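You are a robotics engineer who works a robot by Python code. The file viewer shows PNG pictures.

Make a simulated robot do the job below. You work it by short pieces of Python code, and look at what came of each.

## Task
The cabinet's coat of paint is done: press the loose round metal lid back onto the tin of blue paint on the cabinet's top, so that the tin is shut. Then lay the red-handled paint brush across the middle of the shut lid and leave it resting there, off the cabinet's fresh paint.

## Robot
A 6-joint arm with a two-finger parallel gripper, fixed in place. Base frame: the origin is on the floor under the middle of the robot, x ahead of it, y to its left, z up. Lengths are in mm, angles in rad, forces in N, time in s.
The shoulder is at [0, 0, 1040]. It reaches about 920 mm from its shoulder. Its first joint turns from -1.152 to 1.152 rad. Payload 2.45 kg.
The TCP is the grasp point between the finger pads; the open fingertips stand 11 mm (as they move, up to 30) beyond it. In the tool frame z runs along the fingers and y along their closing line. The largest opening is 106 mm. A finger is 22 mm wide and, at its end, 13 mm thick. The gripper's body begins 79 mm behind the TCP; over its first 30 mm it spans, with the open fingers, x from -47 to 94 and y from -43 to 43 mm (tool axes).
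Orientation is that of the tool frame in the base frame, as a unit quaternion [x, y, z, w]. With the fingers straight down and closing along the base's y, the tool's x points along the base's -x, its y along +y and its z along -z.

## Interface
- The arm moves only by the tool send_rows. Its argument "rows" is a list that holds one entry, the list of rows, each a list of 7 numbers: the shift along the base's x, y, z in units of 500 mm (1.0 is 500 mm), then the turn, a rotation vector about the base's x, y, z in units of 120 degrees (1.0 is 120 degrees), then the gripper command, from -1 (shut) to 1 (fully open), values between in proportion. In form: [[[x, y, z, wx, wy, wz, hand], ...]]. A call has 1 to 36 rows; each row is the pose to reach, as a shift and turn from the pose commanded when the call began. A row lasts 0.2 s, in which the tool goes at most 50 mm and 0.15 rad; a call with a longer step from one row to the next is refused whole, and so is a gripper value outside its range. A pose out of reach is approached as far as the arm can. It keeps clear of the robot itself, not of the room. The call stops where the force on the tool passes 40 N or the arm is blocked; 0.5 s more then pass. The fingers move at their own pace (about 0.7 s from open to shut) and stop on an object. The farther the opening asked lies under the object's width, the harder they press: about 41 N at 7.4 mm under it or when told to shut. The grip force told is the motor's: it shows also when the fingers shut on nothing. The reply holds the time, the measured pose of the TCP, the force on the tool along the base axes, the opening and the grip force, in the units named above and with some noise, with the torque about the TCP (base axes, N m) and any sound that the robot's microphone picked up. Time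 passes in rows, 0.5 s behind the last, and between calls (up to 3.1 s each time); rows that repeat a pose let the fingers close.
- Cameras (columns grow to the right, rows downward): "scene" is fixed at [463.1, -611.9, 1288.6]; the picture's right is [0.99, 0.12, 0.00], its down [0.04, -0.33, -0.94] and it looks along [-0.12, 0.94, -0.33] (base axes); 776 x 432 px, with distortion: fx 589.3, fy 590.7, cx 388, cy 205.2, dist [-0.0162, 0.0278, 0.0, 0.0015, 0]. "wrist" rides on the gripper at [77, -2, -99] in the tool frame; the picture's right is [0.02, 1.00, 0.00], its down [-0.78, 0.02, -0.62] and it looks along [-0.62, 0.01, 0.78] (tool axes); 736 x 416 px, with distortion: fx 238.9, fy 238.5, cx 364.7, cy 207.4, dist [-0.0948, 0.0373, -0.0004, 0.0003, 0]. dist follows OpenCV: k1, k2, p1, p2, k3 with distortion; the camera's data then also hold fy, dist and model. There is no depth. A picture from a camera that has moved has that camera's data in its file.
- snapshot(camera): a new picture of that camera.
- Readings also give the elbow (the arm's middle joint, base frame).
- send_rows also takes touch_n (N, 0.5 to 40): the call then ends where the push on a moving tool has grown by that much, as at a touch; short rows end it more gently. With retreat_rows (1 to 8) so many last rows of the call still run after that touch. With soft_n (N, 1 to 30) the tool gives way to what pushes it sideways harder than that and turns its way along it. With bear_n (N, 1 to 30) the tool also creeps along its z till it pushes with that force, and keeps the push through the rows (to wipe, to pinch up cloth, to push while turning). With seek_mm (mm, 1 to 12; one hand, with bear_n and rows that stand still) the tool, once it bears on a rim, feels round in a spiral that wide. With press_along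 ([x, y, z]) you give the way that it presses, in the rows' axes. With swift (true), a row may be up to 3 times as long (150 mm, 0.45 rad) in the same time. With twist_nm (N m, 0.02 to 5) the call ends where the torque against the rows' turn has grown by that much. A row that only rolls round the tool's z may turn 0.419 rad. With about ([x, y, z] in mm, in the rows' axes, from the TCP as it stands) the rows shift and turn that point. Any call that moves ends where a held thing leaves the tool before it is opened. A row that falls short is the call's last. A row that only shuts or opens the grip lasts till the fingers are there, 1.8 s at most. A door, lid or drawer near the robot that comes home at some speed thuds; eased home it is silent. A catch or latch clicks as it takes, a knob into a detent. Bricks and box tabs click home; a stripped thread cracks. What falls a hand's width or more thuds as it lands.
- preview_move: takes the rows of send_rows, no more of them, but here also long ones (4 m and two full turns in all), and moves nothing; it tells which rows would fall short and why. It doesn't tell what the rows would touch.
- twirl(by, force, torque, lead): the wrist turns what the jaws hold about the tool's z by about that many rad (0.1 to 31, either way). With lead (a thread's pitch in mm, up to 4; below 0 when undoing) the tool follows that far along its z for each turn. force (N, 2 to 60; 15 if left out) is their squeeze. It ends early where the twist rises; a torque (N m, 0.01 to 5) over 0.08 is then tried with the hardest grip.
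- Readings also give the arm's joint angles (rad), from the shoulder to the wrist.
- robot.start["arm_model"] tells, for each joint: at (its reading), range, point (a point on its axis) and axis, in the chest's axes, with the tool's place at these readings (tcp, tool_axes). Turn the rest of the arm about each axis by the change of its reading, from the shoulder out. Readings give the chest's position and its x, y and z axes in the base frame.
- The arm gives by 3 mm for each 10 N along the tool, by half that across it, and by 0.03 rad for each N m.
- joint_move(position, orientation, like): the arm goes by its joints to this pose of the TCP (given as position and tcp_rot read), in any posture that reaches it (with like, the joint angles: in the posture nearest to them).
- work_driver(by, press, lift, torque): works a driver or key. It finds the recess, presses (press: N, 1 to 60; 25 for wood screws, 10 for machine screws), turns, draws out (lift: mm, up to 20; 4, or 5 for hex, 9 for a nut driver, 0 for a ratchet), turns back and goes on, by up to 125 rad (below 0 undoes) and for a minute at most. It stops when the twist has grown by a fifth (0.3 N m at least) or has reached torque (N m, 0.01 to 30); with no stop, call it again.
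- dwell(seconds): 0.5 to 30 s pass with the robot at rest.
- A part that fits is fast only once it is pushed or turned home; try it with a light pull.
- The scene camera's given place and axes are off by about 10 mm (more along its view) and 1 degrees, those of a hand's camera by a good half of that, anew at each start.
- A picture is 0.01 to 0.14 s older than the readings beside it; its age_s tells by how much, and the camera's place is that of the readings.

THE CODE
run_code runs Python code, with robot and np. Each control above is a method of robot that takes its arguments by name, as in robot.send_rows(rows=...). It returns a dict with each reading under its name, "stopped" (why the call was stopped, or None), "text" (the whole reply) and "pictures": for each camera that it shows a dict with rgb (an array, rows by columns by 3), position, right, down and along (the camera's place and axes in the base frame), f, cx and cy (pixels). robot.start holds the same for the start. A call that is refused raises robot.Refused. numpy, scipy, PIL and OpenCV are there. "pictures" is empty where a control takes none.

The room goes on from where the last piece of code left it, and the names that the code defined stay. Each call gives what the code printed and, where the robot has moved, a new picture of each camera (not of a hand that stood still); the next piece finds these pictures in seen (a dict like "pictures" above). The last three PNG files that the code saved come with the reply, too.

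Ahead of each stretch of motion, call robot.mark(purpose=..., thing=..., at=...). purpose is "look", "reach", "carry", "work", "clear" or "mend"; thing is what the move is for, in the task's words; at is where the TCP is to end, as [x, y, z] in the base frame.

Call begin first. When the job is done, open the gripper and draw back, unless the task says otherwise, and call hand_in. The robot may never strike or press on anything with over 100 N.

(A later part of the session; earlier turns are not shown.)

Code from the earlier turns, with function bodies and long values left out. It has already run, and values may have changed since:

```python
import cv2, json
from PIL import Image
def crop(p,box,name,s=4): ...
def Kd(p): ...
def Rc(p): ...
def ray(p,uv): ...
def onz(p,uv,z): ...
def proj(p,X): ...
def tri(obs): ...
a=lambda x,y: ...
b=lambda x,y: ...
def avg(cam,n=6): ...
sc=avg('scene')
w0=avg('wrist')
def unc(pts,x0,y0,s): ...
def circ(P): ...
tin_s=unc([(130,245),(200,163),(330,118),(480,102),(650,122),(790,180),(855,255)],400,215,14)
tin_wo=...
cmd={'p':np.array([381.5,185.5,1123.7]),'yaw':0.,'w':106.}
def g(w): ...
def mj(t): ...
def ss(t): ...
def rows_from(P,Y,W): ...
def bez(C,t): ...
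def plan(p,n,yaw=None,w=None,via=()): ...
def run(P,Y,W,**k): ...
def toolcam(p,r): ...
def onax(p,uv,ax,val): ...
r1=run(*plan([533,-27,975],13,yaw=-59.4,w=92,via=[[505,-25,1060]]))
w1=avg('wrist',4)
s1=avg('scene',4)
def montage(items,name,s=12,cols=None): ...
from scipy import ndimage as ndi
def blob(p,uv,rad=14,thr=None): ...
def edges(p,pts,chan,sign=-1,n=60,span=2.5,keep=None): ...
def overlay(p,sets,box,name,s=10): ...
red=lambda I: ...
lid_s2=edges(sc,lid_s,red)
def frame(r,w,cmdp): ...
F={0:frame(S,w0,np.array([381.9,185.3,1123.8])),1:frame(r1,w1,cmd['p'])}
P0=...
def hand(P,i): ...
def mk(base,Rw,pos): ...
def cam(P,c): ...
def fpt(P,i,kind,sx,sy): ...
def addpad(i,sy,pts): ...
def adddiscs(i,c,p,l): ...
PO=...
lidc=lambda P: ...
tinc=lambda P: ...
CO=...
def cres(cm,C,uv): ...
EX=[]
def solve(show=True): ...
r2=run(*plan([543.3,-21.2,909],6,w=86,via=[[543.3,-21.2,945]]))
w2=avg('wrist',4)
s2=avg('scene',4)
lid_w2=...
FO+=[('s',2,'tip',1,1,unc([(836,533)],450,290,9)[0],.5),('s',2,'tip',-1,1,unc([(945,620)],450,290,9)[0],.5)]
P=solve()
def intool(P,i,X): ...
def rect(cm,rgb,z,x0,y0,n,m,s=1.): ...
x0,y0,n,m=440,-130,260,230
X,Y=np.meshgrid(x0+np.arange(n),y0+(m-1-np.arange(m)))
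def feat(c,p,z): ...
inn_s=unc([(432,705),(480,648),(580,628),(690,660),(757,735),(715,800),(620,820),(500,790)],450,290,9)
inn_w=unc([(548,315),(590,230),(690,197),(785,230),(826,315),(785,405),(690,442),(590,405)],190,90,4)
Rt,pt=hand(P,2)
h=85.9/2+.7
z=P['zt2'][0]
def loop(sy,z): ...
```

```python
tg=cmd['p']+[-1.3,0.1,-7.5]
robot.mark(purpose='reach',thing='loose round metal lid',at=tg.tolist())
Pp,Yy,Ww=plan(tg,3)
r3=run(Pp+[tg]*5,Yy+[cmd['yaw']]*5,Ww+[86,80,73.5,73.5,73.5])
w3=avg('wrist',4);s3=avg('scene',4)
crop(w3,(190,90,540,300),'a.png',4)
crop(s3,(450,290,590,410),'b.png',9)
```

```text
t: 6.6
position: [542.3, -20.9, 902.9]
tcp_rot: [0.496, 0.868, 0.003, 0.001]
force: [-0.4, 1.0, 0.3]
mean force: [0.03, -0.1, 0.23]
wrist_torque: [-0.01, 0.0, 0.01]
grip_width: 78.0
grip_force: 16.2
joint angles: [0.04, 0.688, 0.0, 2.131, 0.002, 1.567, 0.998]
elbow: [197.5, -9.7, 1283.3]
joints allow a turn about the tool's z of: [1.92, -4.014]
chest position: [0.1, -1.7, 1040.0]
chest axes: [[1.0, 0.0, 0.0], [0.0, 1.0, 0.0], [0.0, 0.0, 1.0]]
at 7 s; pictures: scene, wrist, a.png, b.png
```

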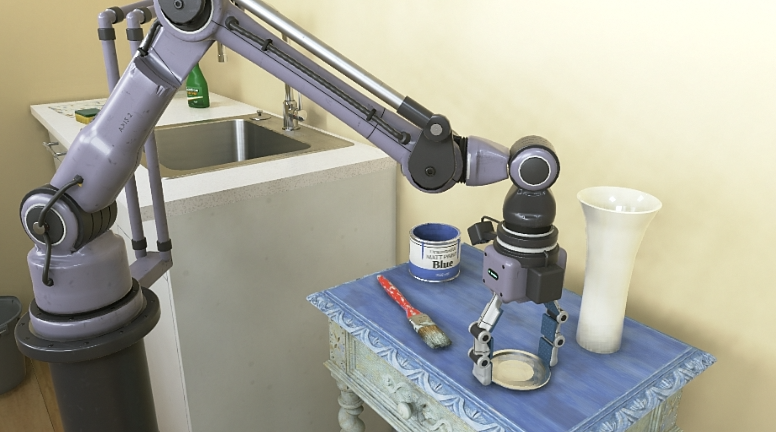

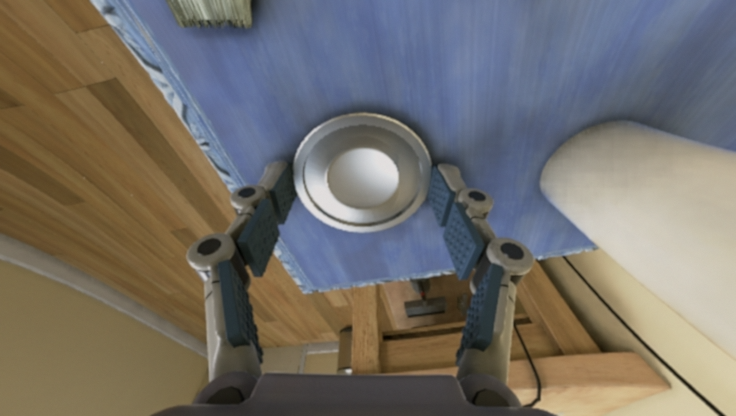

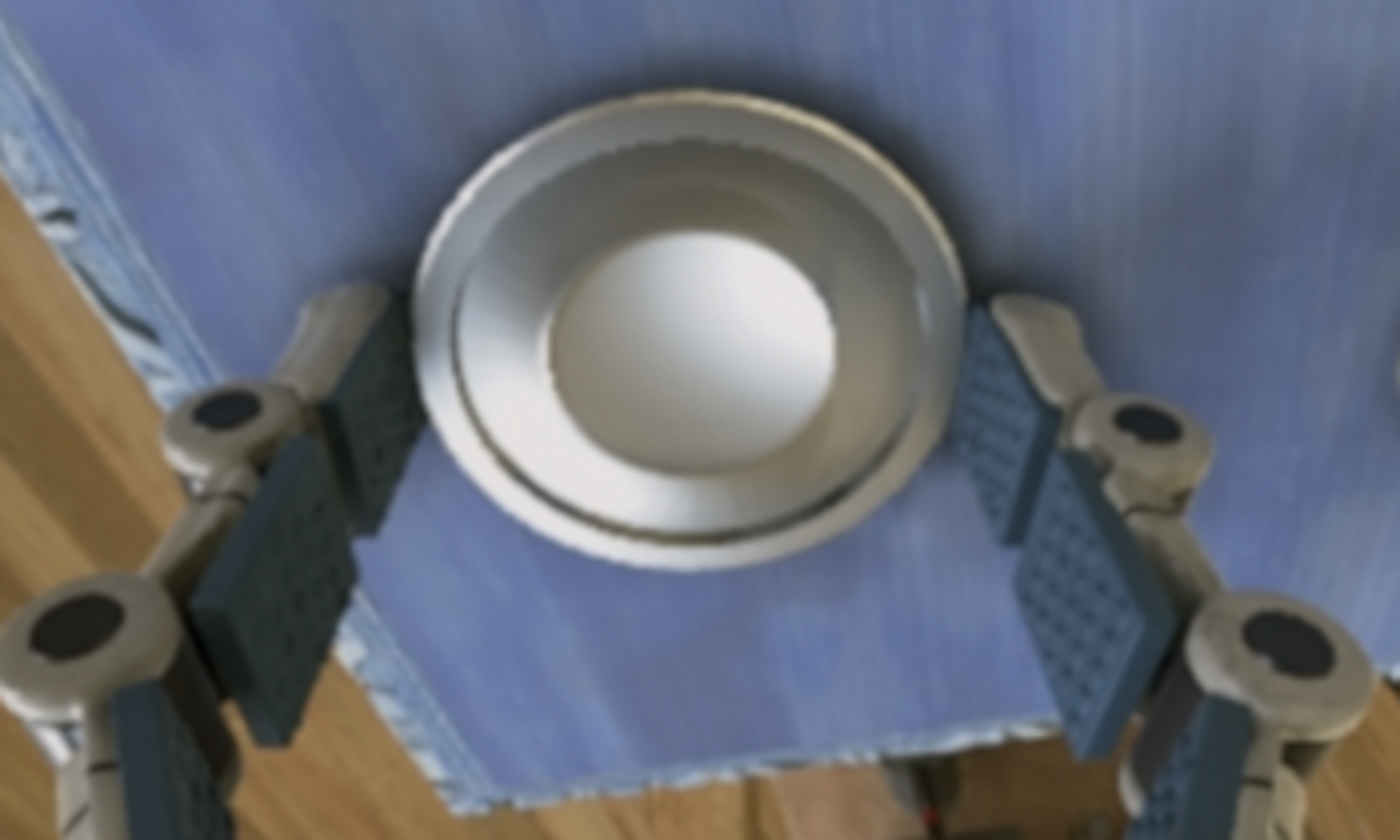

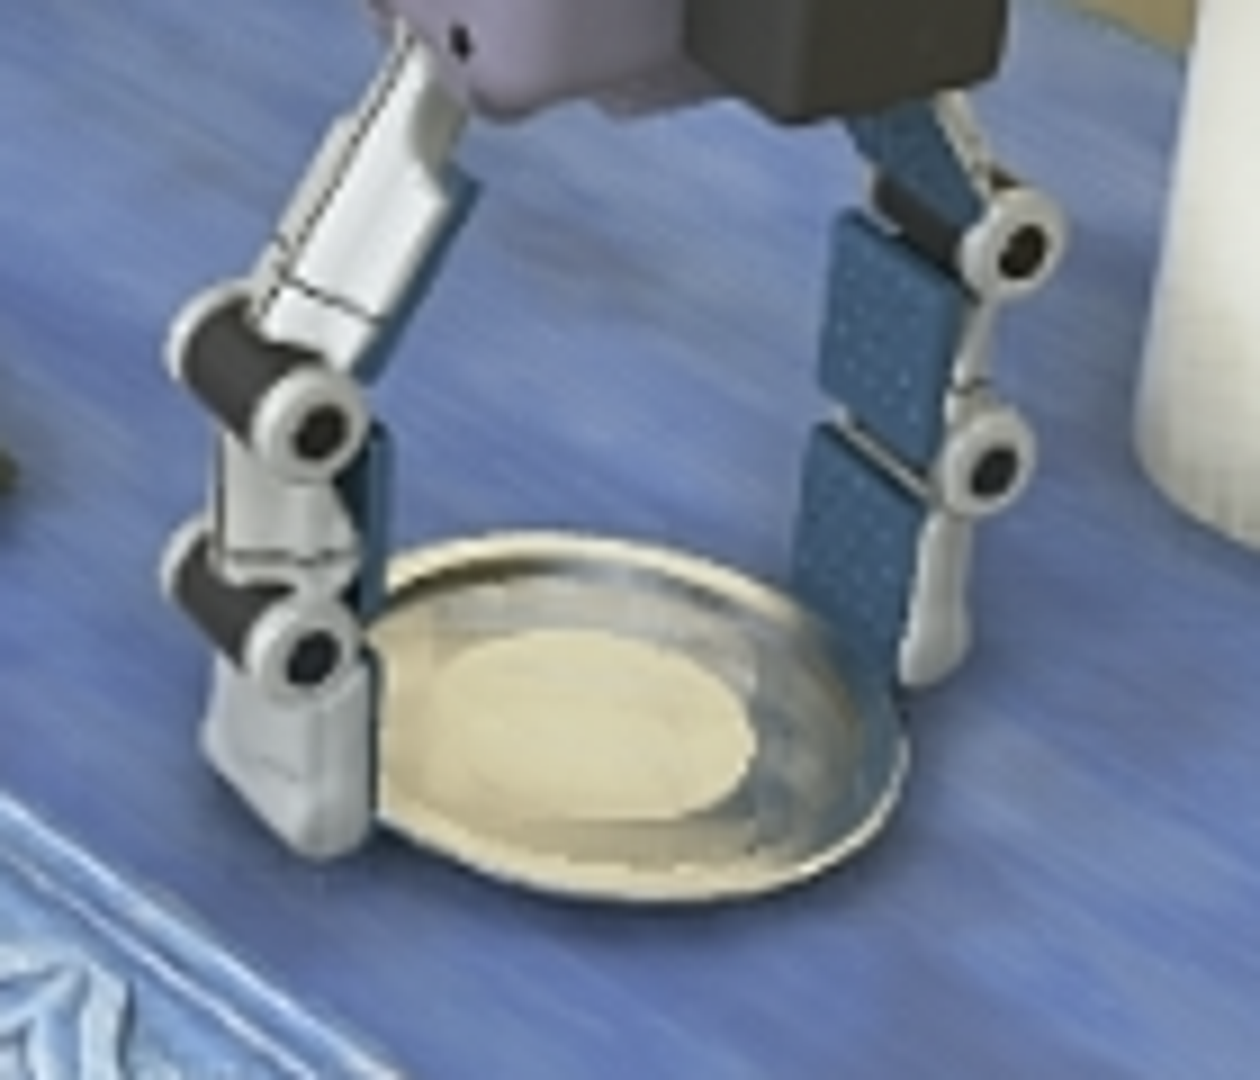

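```python
F[3]=frame(r3,w3,cmd['p']);P0['zt3']=([23.3],5)
adddiscs(3,3,w3,unc([(228,410),(1148,425),(76,626),(1290,643)],190,90,4))
adddiscs(3,'s',s3,unc([(313,660),(993,470),(320,432),(1023,248)],450,290,9))
lid_w3=edges(w3,unc([(413,320),(485,165),(690,88),(890,165),(966,320),(885,495),(690,572),(490,495)],190,90,4),lambda I:I[...,0]-.4*I[...,2],span=3)
P0['lid3']=([543,-21],3)
CO.append((3,lambda P:[*P['lid3'],*P['lid'][2:]],lid_w3,.8))
lid_s3=edges(s3,lid_s2,red,span=1.5,keep=lambda q:q[0]>496 and not(q[0]>535 and q[1]<377))
CO.append(('s',lambda P:[*P['lid3'],*P['lid'][2:]],lid_s3,.8))
P=solve(False);print(P['zt3'],hand(P,3)[1],P['lid'],P['lid3'],P['tin'])
lidT=intool(P,3,[*P['lid3'],P['lid'][2]]);print(lidT)
```

```text
reading [542.3, -20.9, 902.9] from cam [544.5 -20.8 901.2] cmd [542.  -21.1 901.5] drot mrad [-0.1 -3.5 -3.1]
dd -1 [246.5 192.2] 128
dd 1 [476.6 195.7] 118
dm -1 [208.7 246.3] 281
dm 1 [512.  250.6] 273
dd -1 [484.2 362.8] 23
dd 1 [559.9 342. ] 18
dm -1 [485.2 337.7] 23
dm 1 [563.2 317.7] 19
[0.45, 0.93, 0.3, 0.2, 0.38, 0.36, 0.37, 0.49, 0.51, 0.29, 0.53, 0.18]
[23.9] [542.6 -20.7 902.4] [543.3 -21.1 880.7  38.8] [542.9 -21.4] [433.9 226.8 941.9  34.4]
[-0.7 -0.2 21.7]
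at 7 s; pictures: none, as the robot has not moved
```

```python
robot.mark(purpose='carry',thing='loose round metal lid',at=[434,227,966])
r4=run(*plan([452,186,1005],14,via=[[542,-21,1010],[515,42,1030]]))
w4=avg('wrist',4);s4=avg('scene',4)
crop(w4,(230,0,500,260),'a.png',5)
crop(s4,(395,160,515,295),'b.png',9)
```

```text
t: 9.8
position: [452.4, 186.9, 1005.4]
tcp_rot: [0.496, 0.868, 0.003, 0.003]
force: [-0.4, 0.0, 0.1]
wrist_torque: [0.01, -0.03, -0.02]
grip_width: 78.0
grip_force: 16.0
joint angles: [-0.391, 0.384, 0.0, 1.916, 0.0, 1.566, 1.428]
elbow: [107.5, 46.0, 1327.2]
joints allow a turn about the tool's z of: [1.571, -4.363]
chest position: [0.1, -1.7, 1040.0]
chest axes: [[1.0, 0.0, 0.0], [0.0, 1.0, 0.0], [0.0, 0.0, 1.0]]
at 10 s; pictures: scene, wrist, a.png, b.png
```

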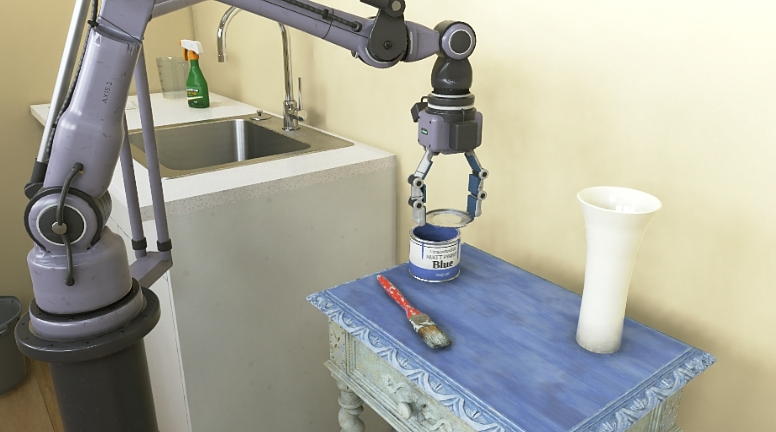

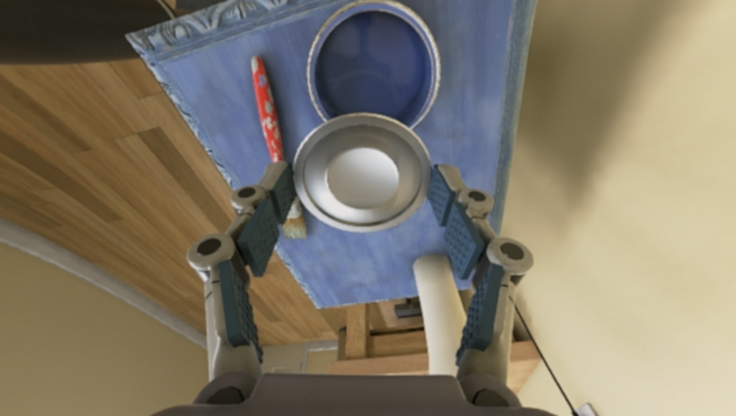

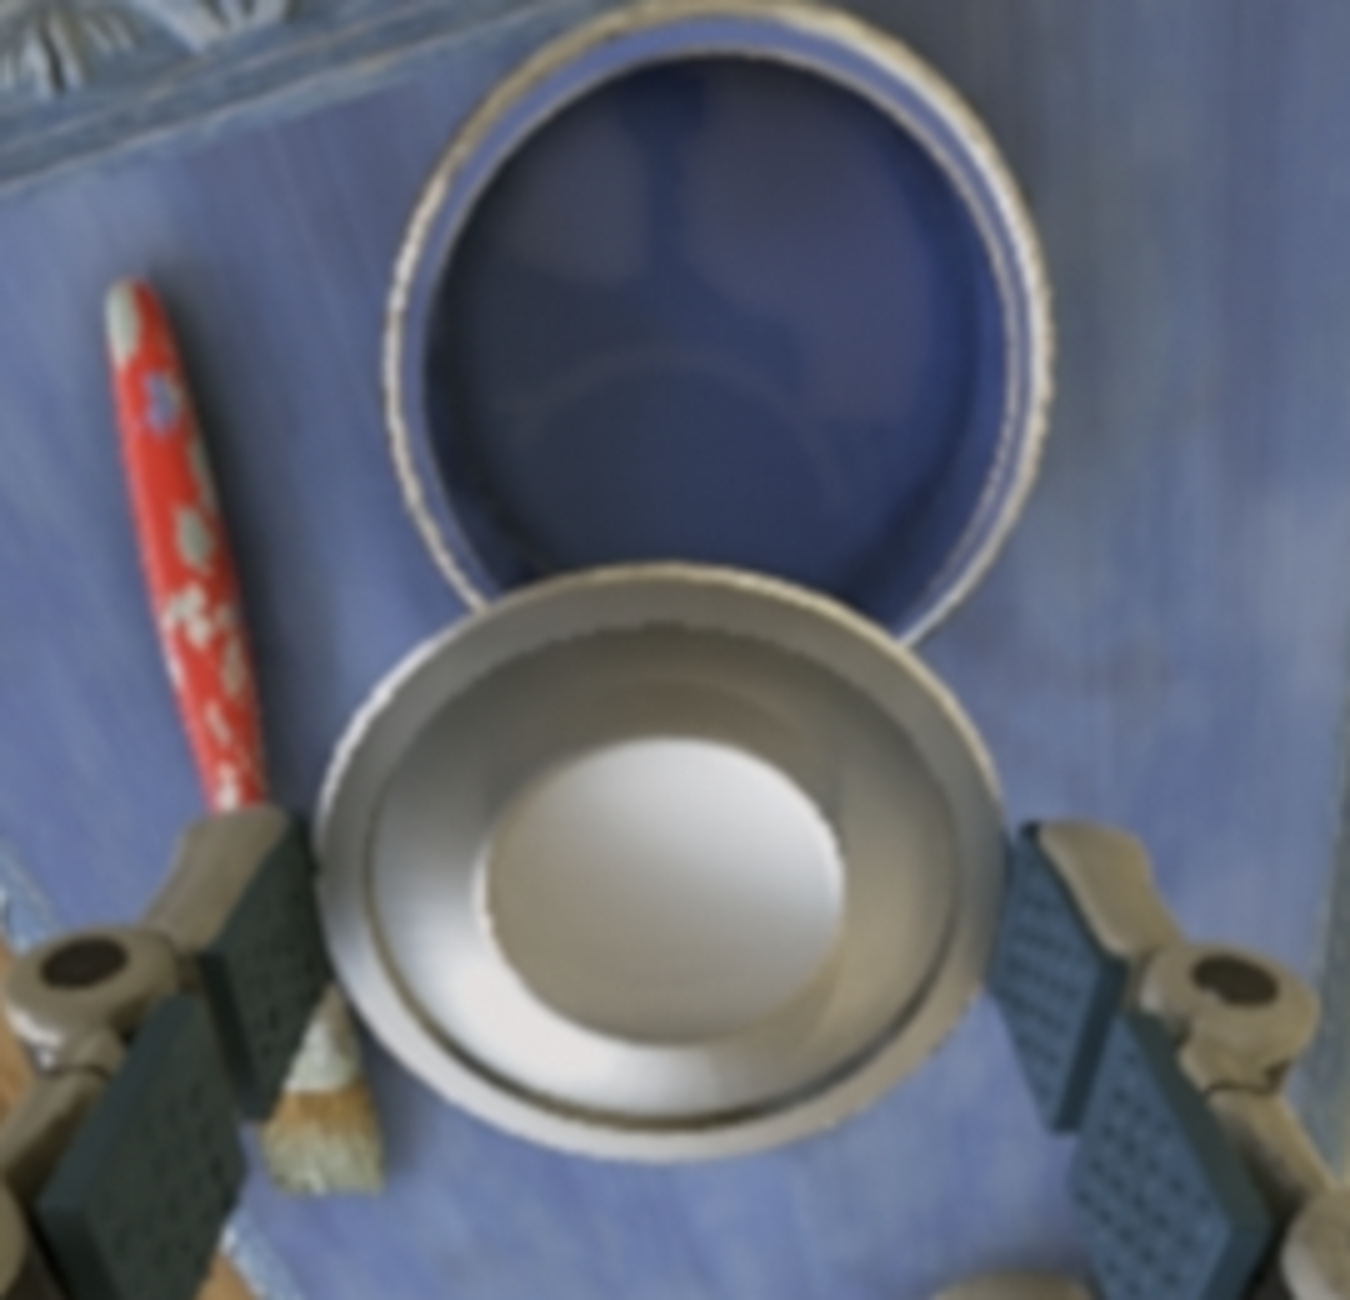

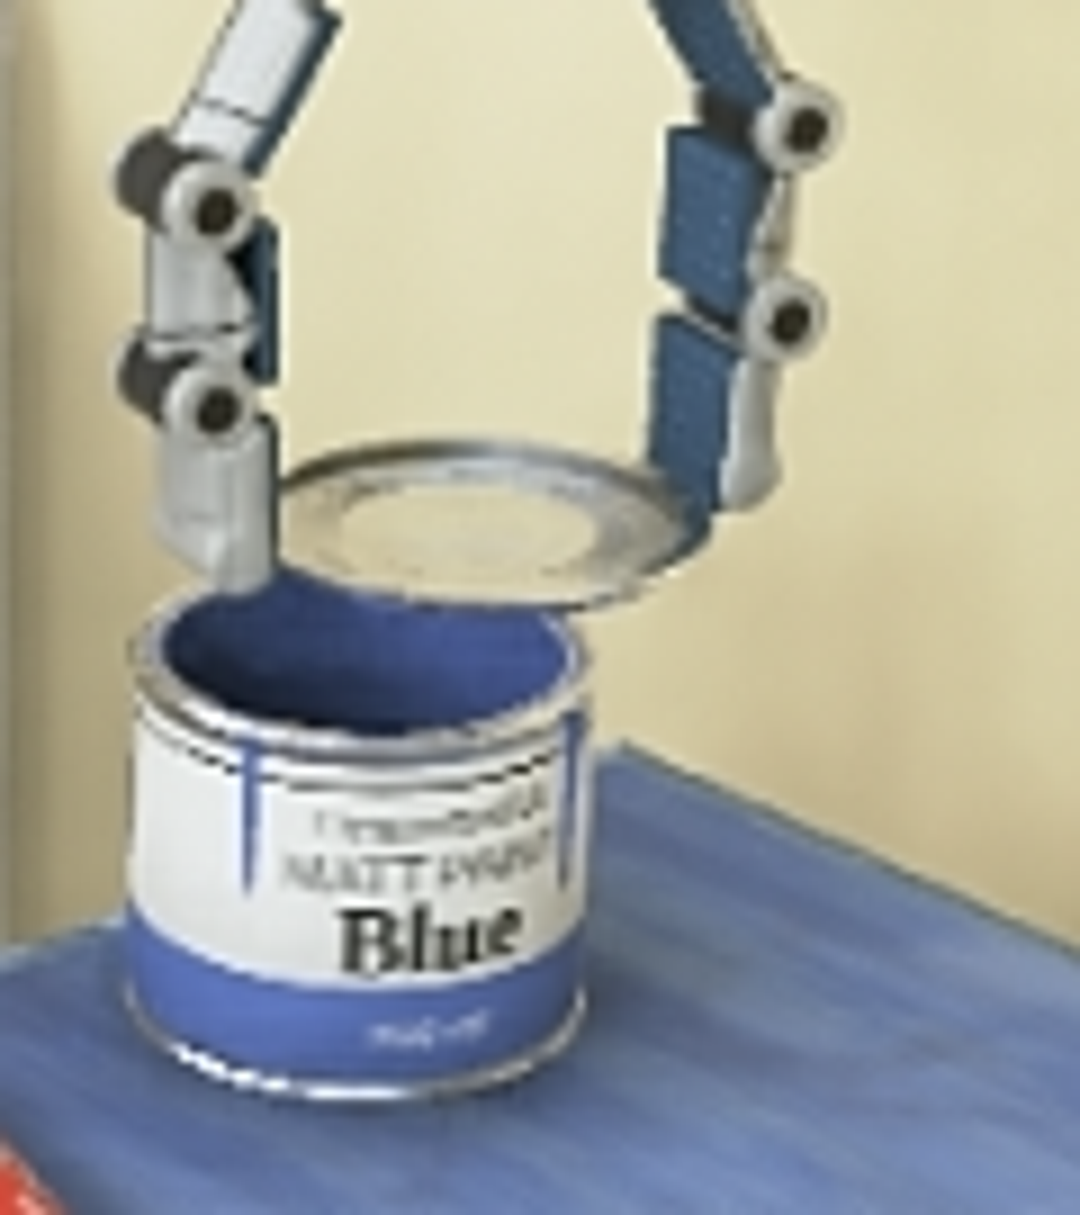

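```python
F[4]=frame(r4,w4,cmd['p']);P0['zt4']=([23.9],5);EX.append(lambda P:(P['zt4']-P['zt3'])/.05)
adddiscs(4,'s',s4,unc([(217,410),(790,320),(214,211),(806,128)],395,160,9))
keep=lambda q:q[1]>2.5 and q[1]<108
ti4=edges(w4,unc([(425,370),(470,190),(600,75),(720,55),(880,100),(985,230),(1007,380),(960,550),(470,540)],230,0,5),lambda I:I.mean(2),1,keep=keep)
to4=edges(w4,unc([(383,370),(430,165),(580,25),(900,45),(1020,200),(1053,370),(990,570),(910,648),(430,550)],230,0,5),lambda I:I[...,0]-.6*I[...,2],-1,keep=keep,span=2)
P0['tinzo']=([942],3)
CO[4]=(0,lambda P:[*P['tin'][:2],P['tinzo'][0],P['tinro'][0]],tin_wo,.8)
CO+=[(4,tinc,ti4,.8),(4,lambda P:[*P['tin'][:2],P['tinzo'][0],P['tinro'][0]],to4,.8),('s',lambda P:[*P['tin'][:2],P['tinzo'][0],P['tinro'][0]],tin_s,.6)]
P=solve()
print('tin in tool',intool(P,4,P['tin'][:3]),'lid',intool(P,3,[*P['lid3'],P['lid'][2]]),hand(P,4)[1]-cmd['p'],hand(P,4)[0][:,2]*1e3,hand(P,3)[0][:,2]*1e3)
overlay(w4,[ti4,to4,lid_w3],(285,0,455,240),'a.png',5)
```

```text
reading [452.4, 186.9, 1005.4] from cam [ 453.8  185.3 1005.3] cmd [ 452.  186. 1005.] drot mrad [ 1.5 -0.3 -2.7]
dd -1 [418.7 205.2] 15
dd 1 [482.3 195.4] 12
dm -1 [418.5 183.1] 15
dm 1 [484.2 174. ] 13
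[0.49, 0.91, 0.24, 0.22, 0.36, 0.36, 0.41, 0.91, 0.63, 0.28, 0.53, 0.18, 0.3, 0.39, 0.61, 0.03]
wr [-0.8 -1.   0.6] +- [1.6 2.3 1.8]
wt [-5.7  2.2  7.1] +- [0.3 0.3 0.6]
sr [-12.2  -4.7   4.5] +- [2.1 2.  2.3]
st [6.4 2.  3.3] +- [2.  1.6 2.1]
hw [10.7] +- [0.1]
L [27.4] +- [0.3]
dd [ 11.8  11.6 -30.9] +- [0.2 0.2 0.3]
dm [ 11.7  12.4 -62.8] +- [0.3 0.2 0.3]
dy [0.6] +- [0.2]
zt0 [10.9] +- [0.5]
zt1 [18.1] +- [0.5]
lid [543.4 -21.2 880.7  38.8] +- [0.4 0.4 0.7 0.1]
tin [434.9 226.8 941.8  34.5] +- [0.5 0.5 0.7 0.1]
tinro [39.7] +- [0.2]
ztop [876.7] +- [0.9]
cFR [ 565.3 -173.9  863.7] +- [1.4 3.7 3. ]
cBR [794.4  55.2 861.5] +- [1.8 2.3 2. ]
cBL [475. 366. 875.] +- [200. 200. 200.]
ht0 [ 0.4 -0.1 -0.3] +- [0.5 0.4 0.5]
ht1 [-0.3 -0.1 -0.4] +- [0.3 0.3 0.3]
zt2 [20.5] +- [0.5]
ht2 [ 0.8 -0.1  0.1] +- [0.3 0.3 0.3]
zt3 [23.9] +- [0.5]
lid3 [543.  -21.5] +- [0.4 0.4]
ht3 [-0.2  0.2  0.6] +- [0.3 0.3 0.4]
zt4 [23.9] +- [0.5]
tinzo [941.9] +- [0.9]
ht4 [-0.5  0.1  0. ] +- [0.4 0.4 0.4]
tin in tool [43.9  5.4 63.4] lid [-0.8 -0.2 21.7] [0.2 0.2 0.3] [    5.6     1.6 -1000. ] [    5.      2.1 -1000. ]
at 10 s; pictures: a.png
```

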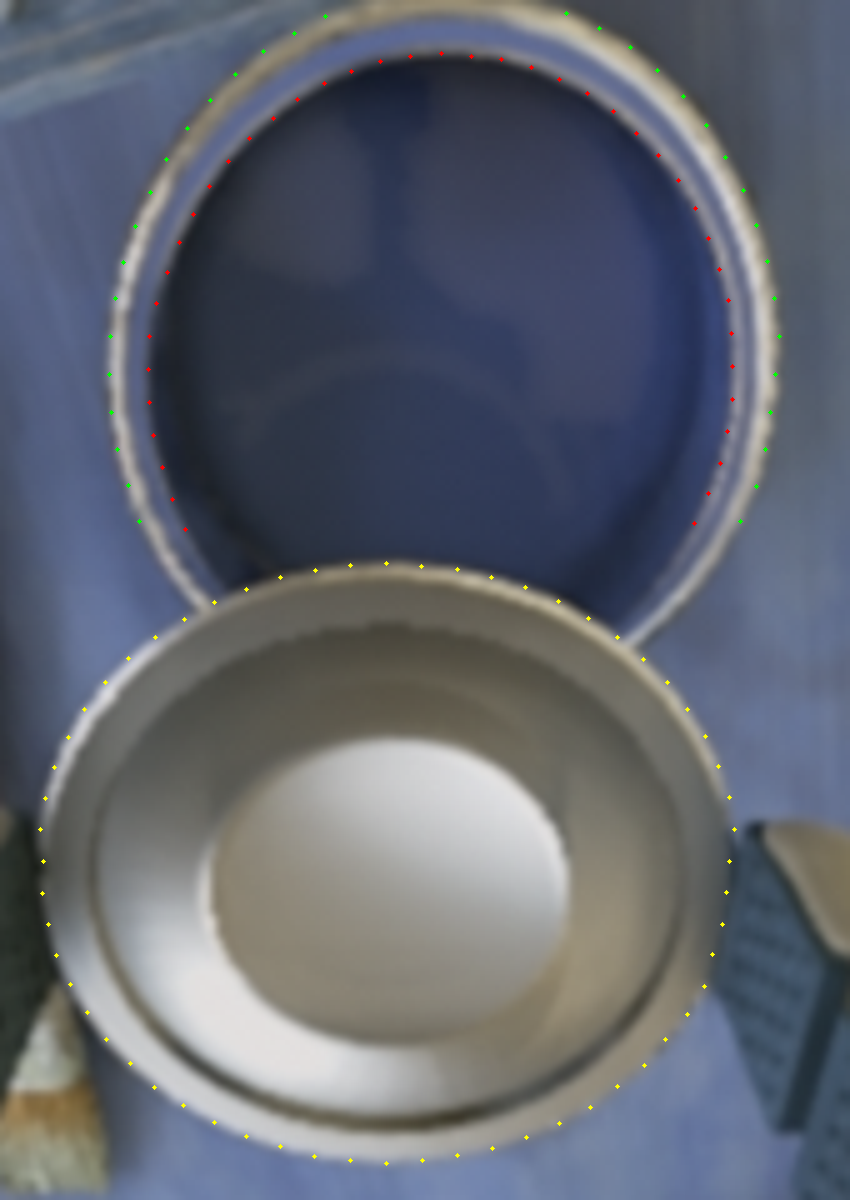

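```python
lidT=intool(P,3,[*P['lid3'],P['lid'][2]])
d=hand(P,4)[0]@(intool(P,4,P['tin'][:3])-lidT);seat=cmd['p']+d;print(seat)
robot.mark(purpose='carry',thing='loose round metal lid',at=(seat+[0,0,3]).tolist())
r5=run(*plan(seat+[0,0,9],6,via=[seat+[0,0,36]]))
w5=avg('wrist',4);s5=avg('scene',4)
crop(w5,(230,60,500,260),'a.png',5)
crop(s5,(385,180,495,295),'b.png',10)
```

```text
[434.3 227.3 963.3]
t: 11.4
position: [435.2, 228.1, 972.6]
tcp_rot: [0.496, 0.868, 0.003, 0.001]
force: [-0.5, -0.3, 1.0]
wrist_torque: [0.03, -0.01, -0.01]
grip_width: 78.0
grip_force: 15.8
joint angles: [-0.482, 0.433, 0.0, 2.018, 0.0, 1.567, 1.52]
elbow: [115.1, 61.7, 1323.4]
joints allow a turn about the tool's z of: [1.396, -4.538]
chest position: [0.1, -1.7, 1040.0]
chest axes: [[1.0, 0.0, 0.0], [0.0, 1.0, 0.0], [0.0, 0.0, 1.0]]
at 11 s; pictures: scene, wrist, a.png, b.png
```

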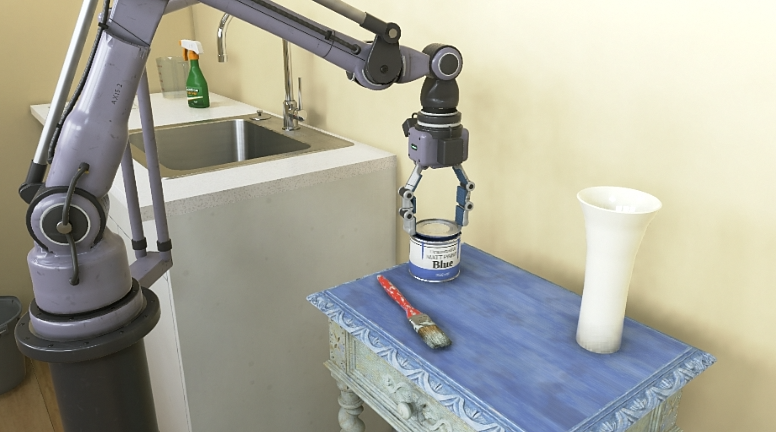

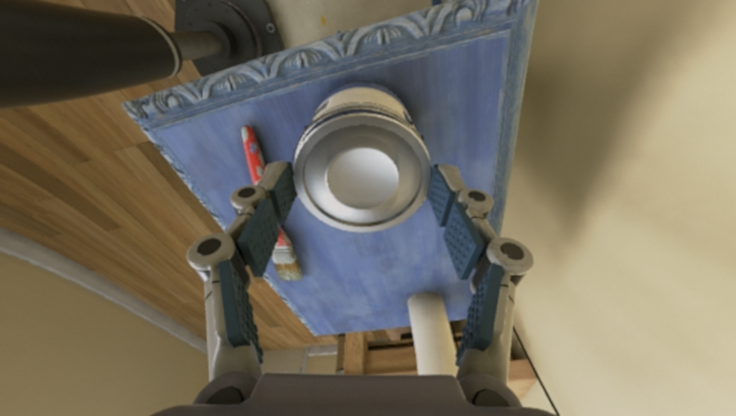

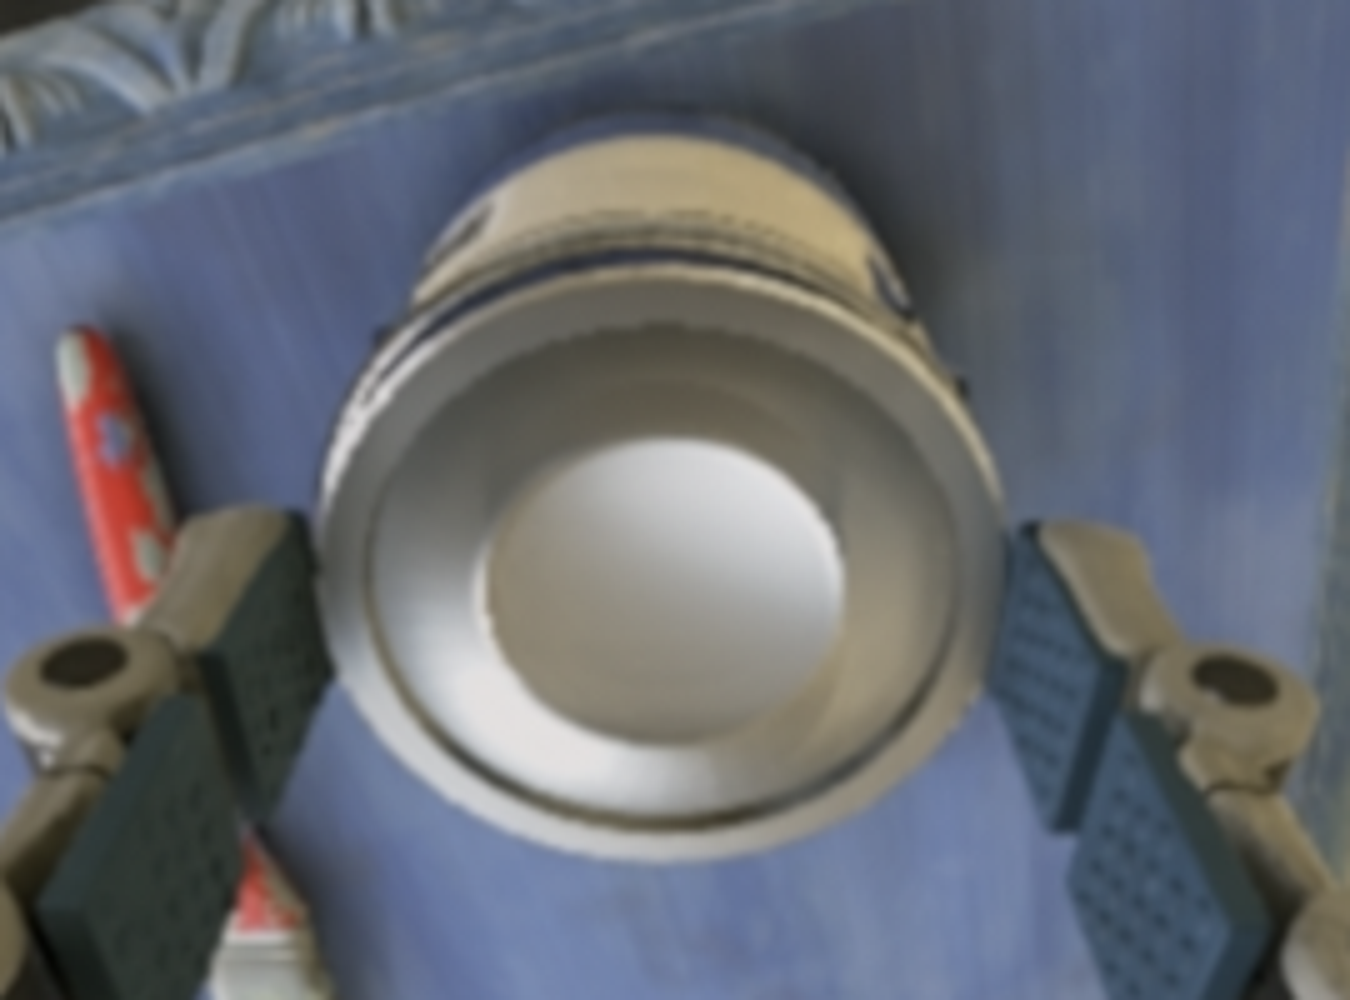

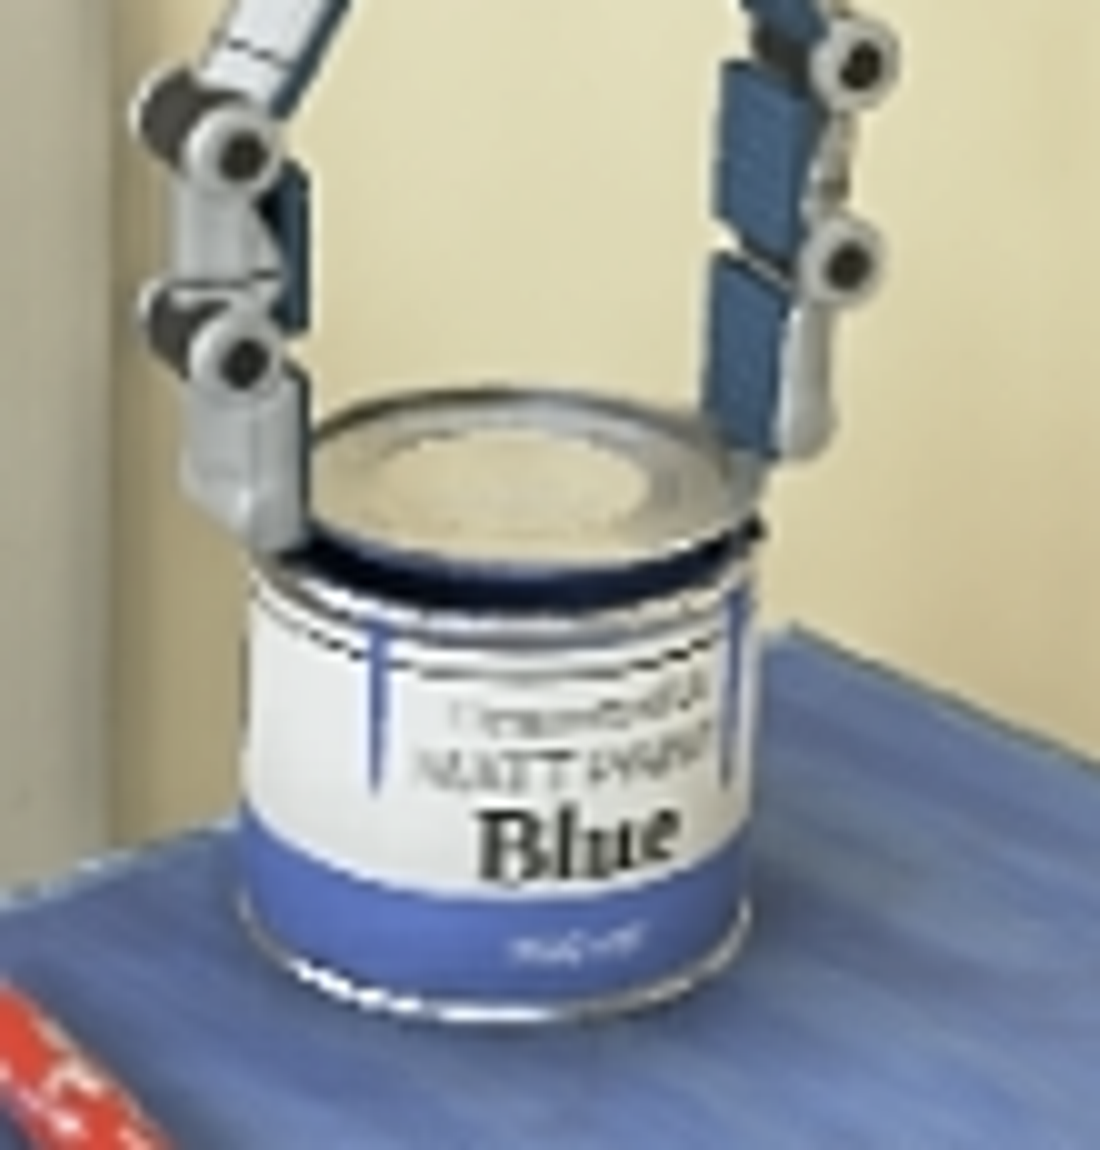

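```python
F[5]=frame(r5,w5,cmd['p']);P0['zt5']=([23.9],5);EX.append(lambda P:(P['zt5']-P['zt3'])/.05)
adddiscs(5,'s',s5,unc([(244,365),(847,265),(240,155),(862,66)],385,180,10))
P=solve(False)
IM={'s':sc,0:w0,1:w1,2:w2,3:w3,4:w4,5:w5}
ZT=876.5
def patch(c,x,y,z=ZT,h=22,img=None):
    I=rect(cam(P,c),(img or IM[c])['rgb'],z,x-h,y-h,2*h+1,2*h+1).astype(np.float32)+1
    ok=((I[...,2]>I[...,0]*1.2)&(I[...,2]>85)).all()
    L=np.log(I);return cv2.GaussianBlur(L,(0,0),1.1)-cv2.GaussianBlur(L,(0,0),5),ok
def match(c1,c2,x,y):
    A,o1=patch(c1,x,y);B,o2=patch(c2,x,y)
    if not(o1 and o2): return
    M=cv2.matchTemplate(B,A[5:-5,5:-5],cv2.TM_CCOEFF_NORMED);j,i=np.unravel_index(M.argmax(),M.shape)
    if M.max()<.75 or not(0<i<10 and 0<j<10): return
    Mu=cv2.resize(M,None,fx=10,fy=10,interpolation=cv2.INTER_LANCZOS4);j,i=np.unravel_index(Mu.argmax(),Mu.shape)
    return np.array([(i+.5)/10-.5-5,-((j+.5)/10-.5-5)]),M.max()
for x in range(330,620,25):
  for y in range(60,330,25):
    if np.hypot(x-435,y-227)<62: continue
    m_=match(4,5,x,y)
    if m_: print(x,y,m_[0],round(float(m_[1]),2))
def ring(C,r,n=90): t=np.linspace(0,2*np.pi,n,endpoint=False);return np.c_[C[0]+r*np.cos(t),C[1]+r*np.sin(t),np.full(n,C[2])]
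overlay(w5,[proj(cam(P,5),ring(P['tin'],P['tinro'][0])),proj(cam(P,5),ring(P['tin'],37.5))],(285,75,440,190),'a.png',9)
Rt,pt=hand(P,5);lidT=intool(P,3,[*P['lid3'],P['lid'][2]]);Lc=pt+Rt@lidT;print(Lc,P['tin'])
overlay(s5,[proj(cam(P,'s'),ring(P['tin'],P['tinro'][0],40)),proj(cam(P,'s'),ring(Lc,38.8,40))],(400,205,475,255),'b.png',18)
```

```text
reading [435.2, 228.1, 972.6] from cam [436.  227.7 973.8] cmd [434.3 227.3 972.3] drot mrad [ 2.1 -3.4 -3.2]
dd -1 [409.  215.9] 14
dd 1 [469.3 206.2] 11
dm -1 [408.8 195.3] 13
dm 1 [470.7 186.3] 11
[0.47, 0.89, 0.25, 0.23, 0.36, 0.36, 0.41, 0.91, 0.64, 0.28, 0.53, 0.19, 0.3, 0.39, 0.61, 0.02, 0.03]
330 135 [-0.2 -0. ] 0.98
580 60 [-0.3  0.2] 0.96
[435.6 227.1 951. ] [434.8 226.8 942.   34.5]
at 11 s; pictures: a.png, b.png
```

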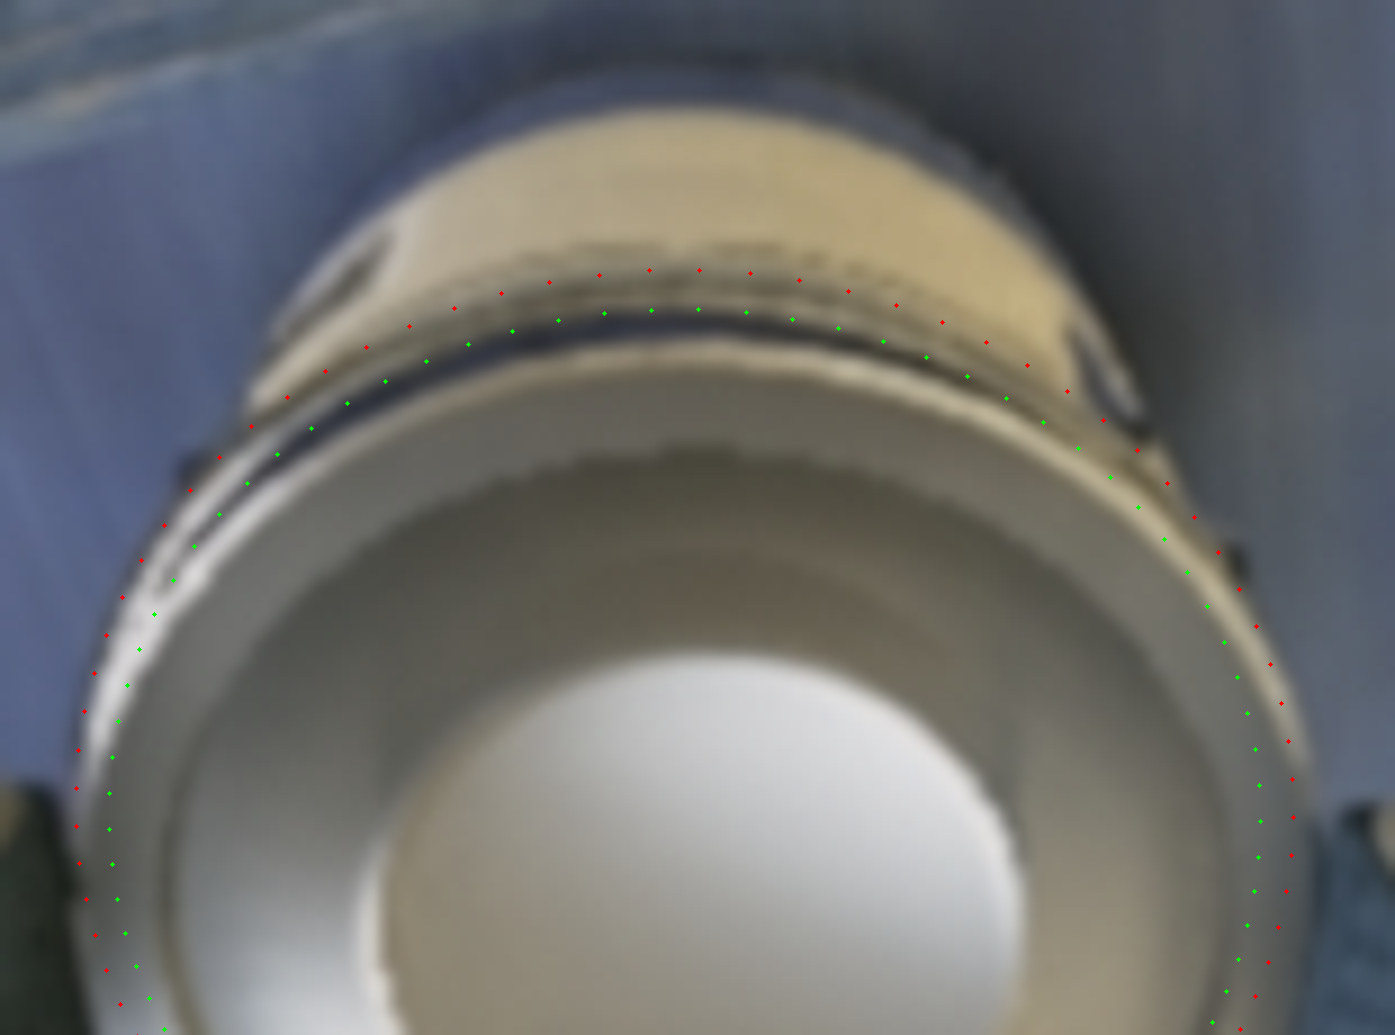

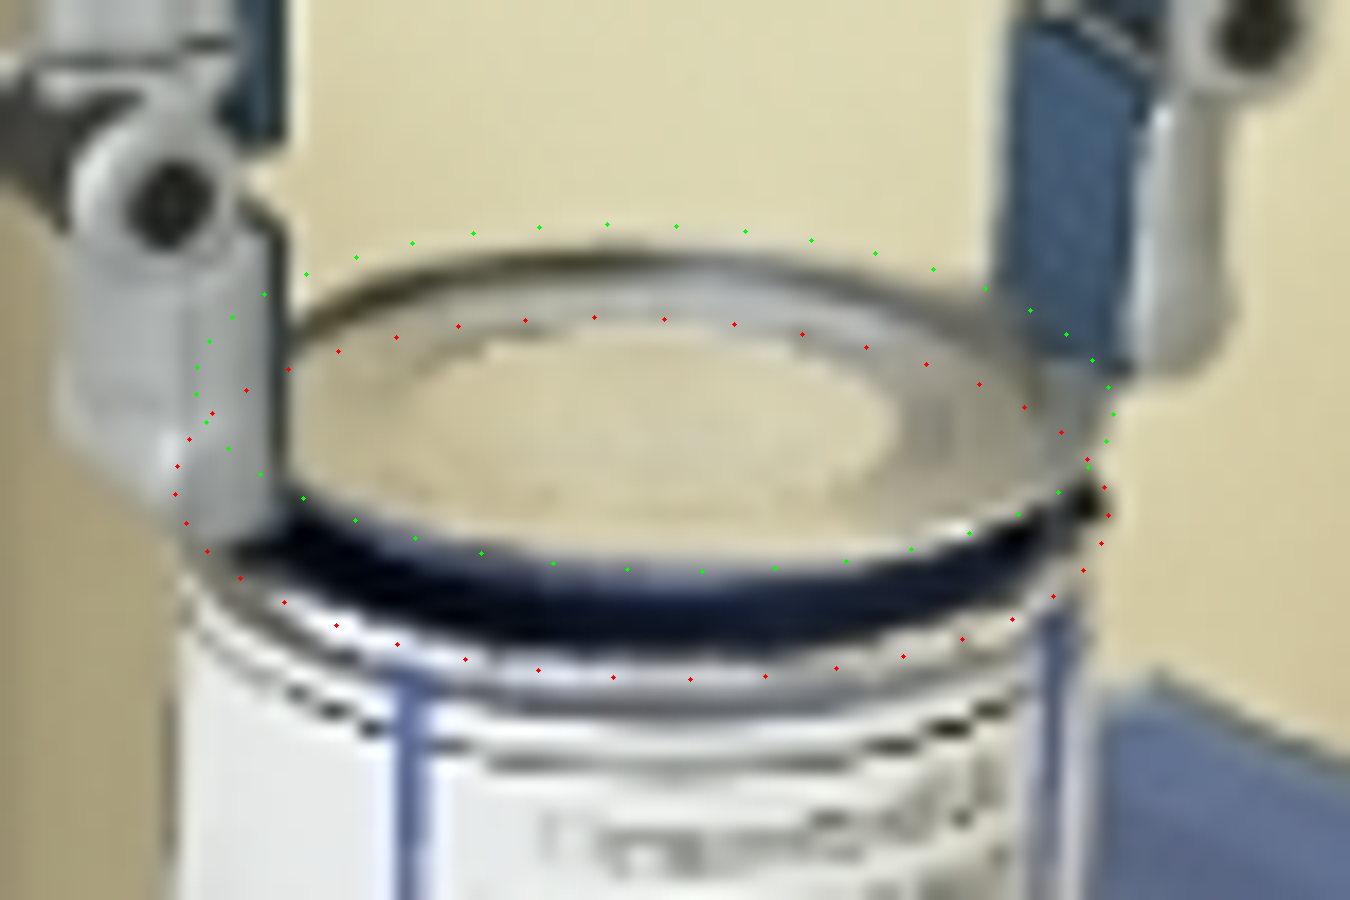

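```python
c0=cmd['p']+[-0.9,-0.25,0]
robot.mark(purpose='carry',thing='loose round metal lid',at=(c0+[0,0,-7]).tolist())
Pp=[c0+[0,0,-d] for d in(2,3.8,5,6,7,8,9,10)]
r6=run(Pp,[cmd['yaw']]*8,[73.5]*8,touch_n=3)
w6=avg('wrist',4);s6=avg('scene',4)
crop(w6,(230,60,500,260),'a.png',5)
crop(s6,(385,180,495,295),'b.png',10)
```

```text
t: 13.3
position: [433.6, 227.0, 966.7]
tcp_rot: [0.496, 0.868, 0.003, 0.002]
force: [-0.3, 0.3, 0.5]
wrist_torque: [0.04, 0.01, 0.01]
grip_width: 78.0
grip_force: 16.0
joint angles: [-0.482, 0.438, 0.0, 2.04, 0.0, 1.566, 1.52]
elbow: [118.0, 61.4, 1322.9]
joints allow a turn about the tool's z of: [1.396, -4.538]
chest position: [0.1, -1.7, 1040.0]
chest axes: [[1.0, 0.0, 0.0], [0.0, 1.0, 0.0], [0.0, 0.0, 1.0]]
stopped in row 7: the force on the tool changed by as much as was asked; the commanded pose now lies on the row's line, as far along as the tool got
at 13 s; pictures: scene, wrist, a.png, b.png
```

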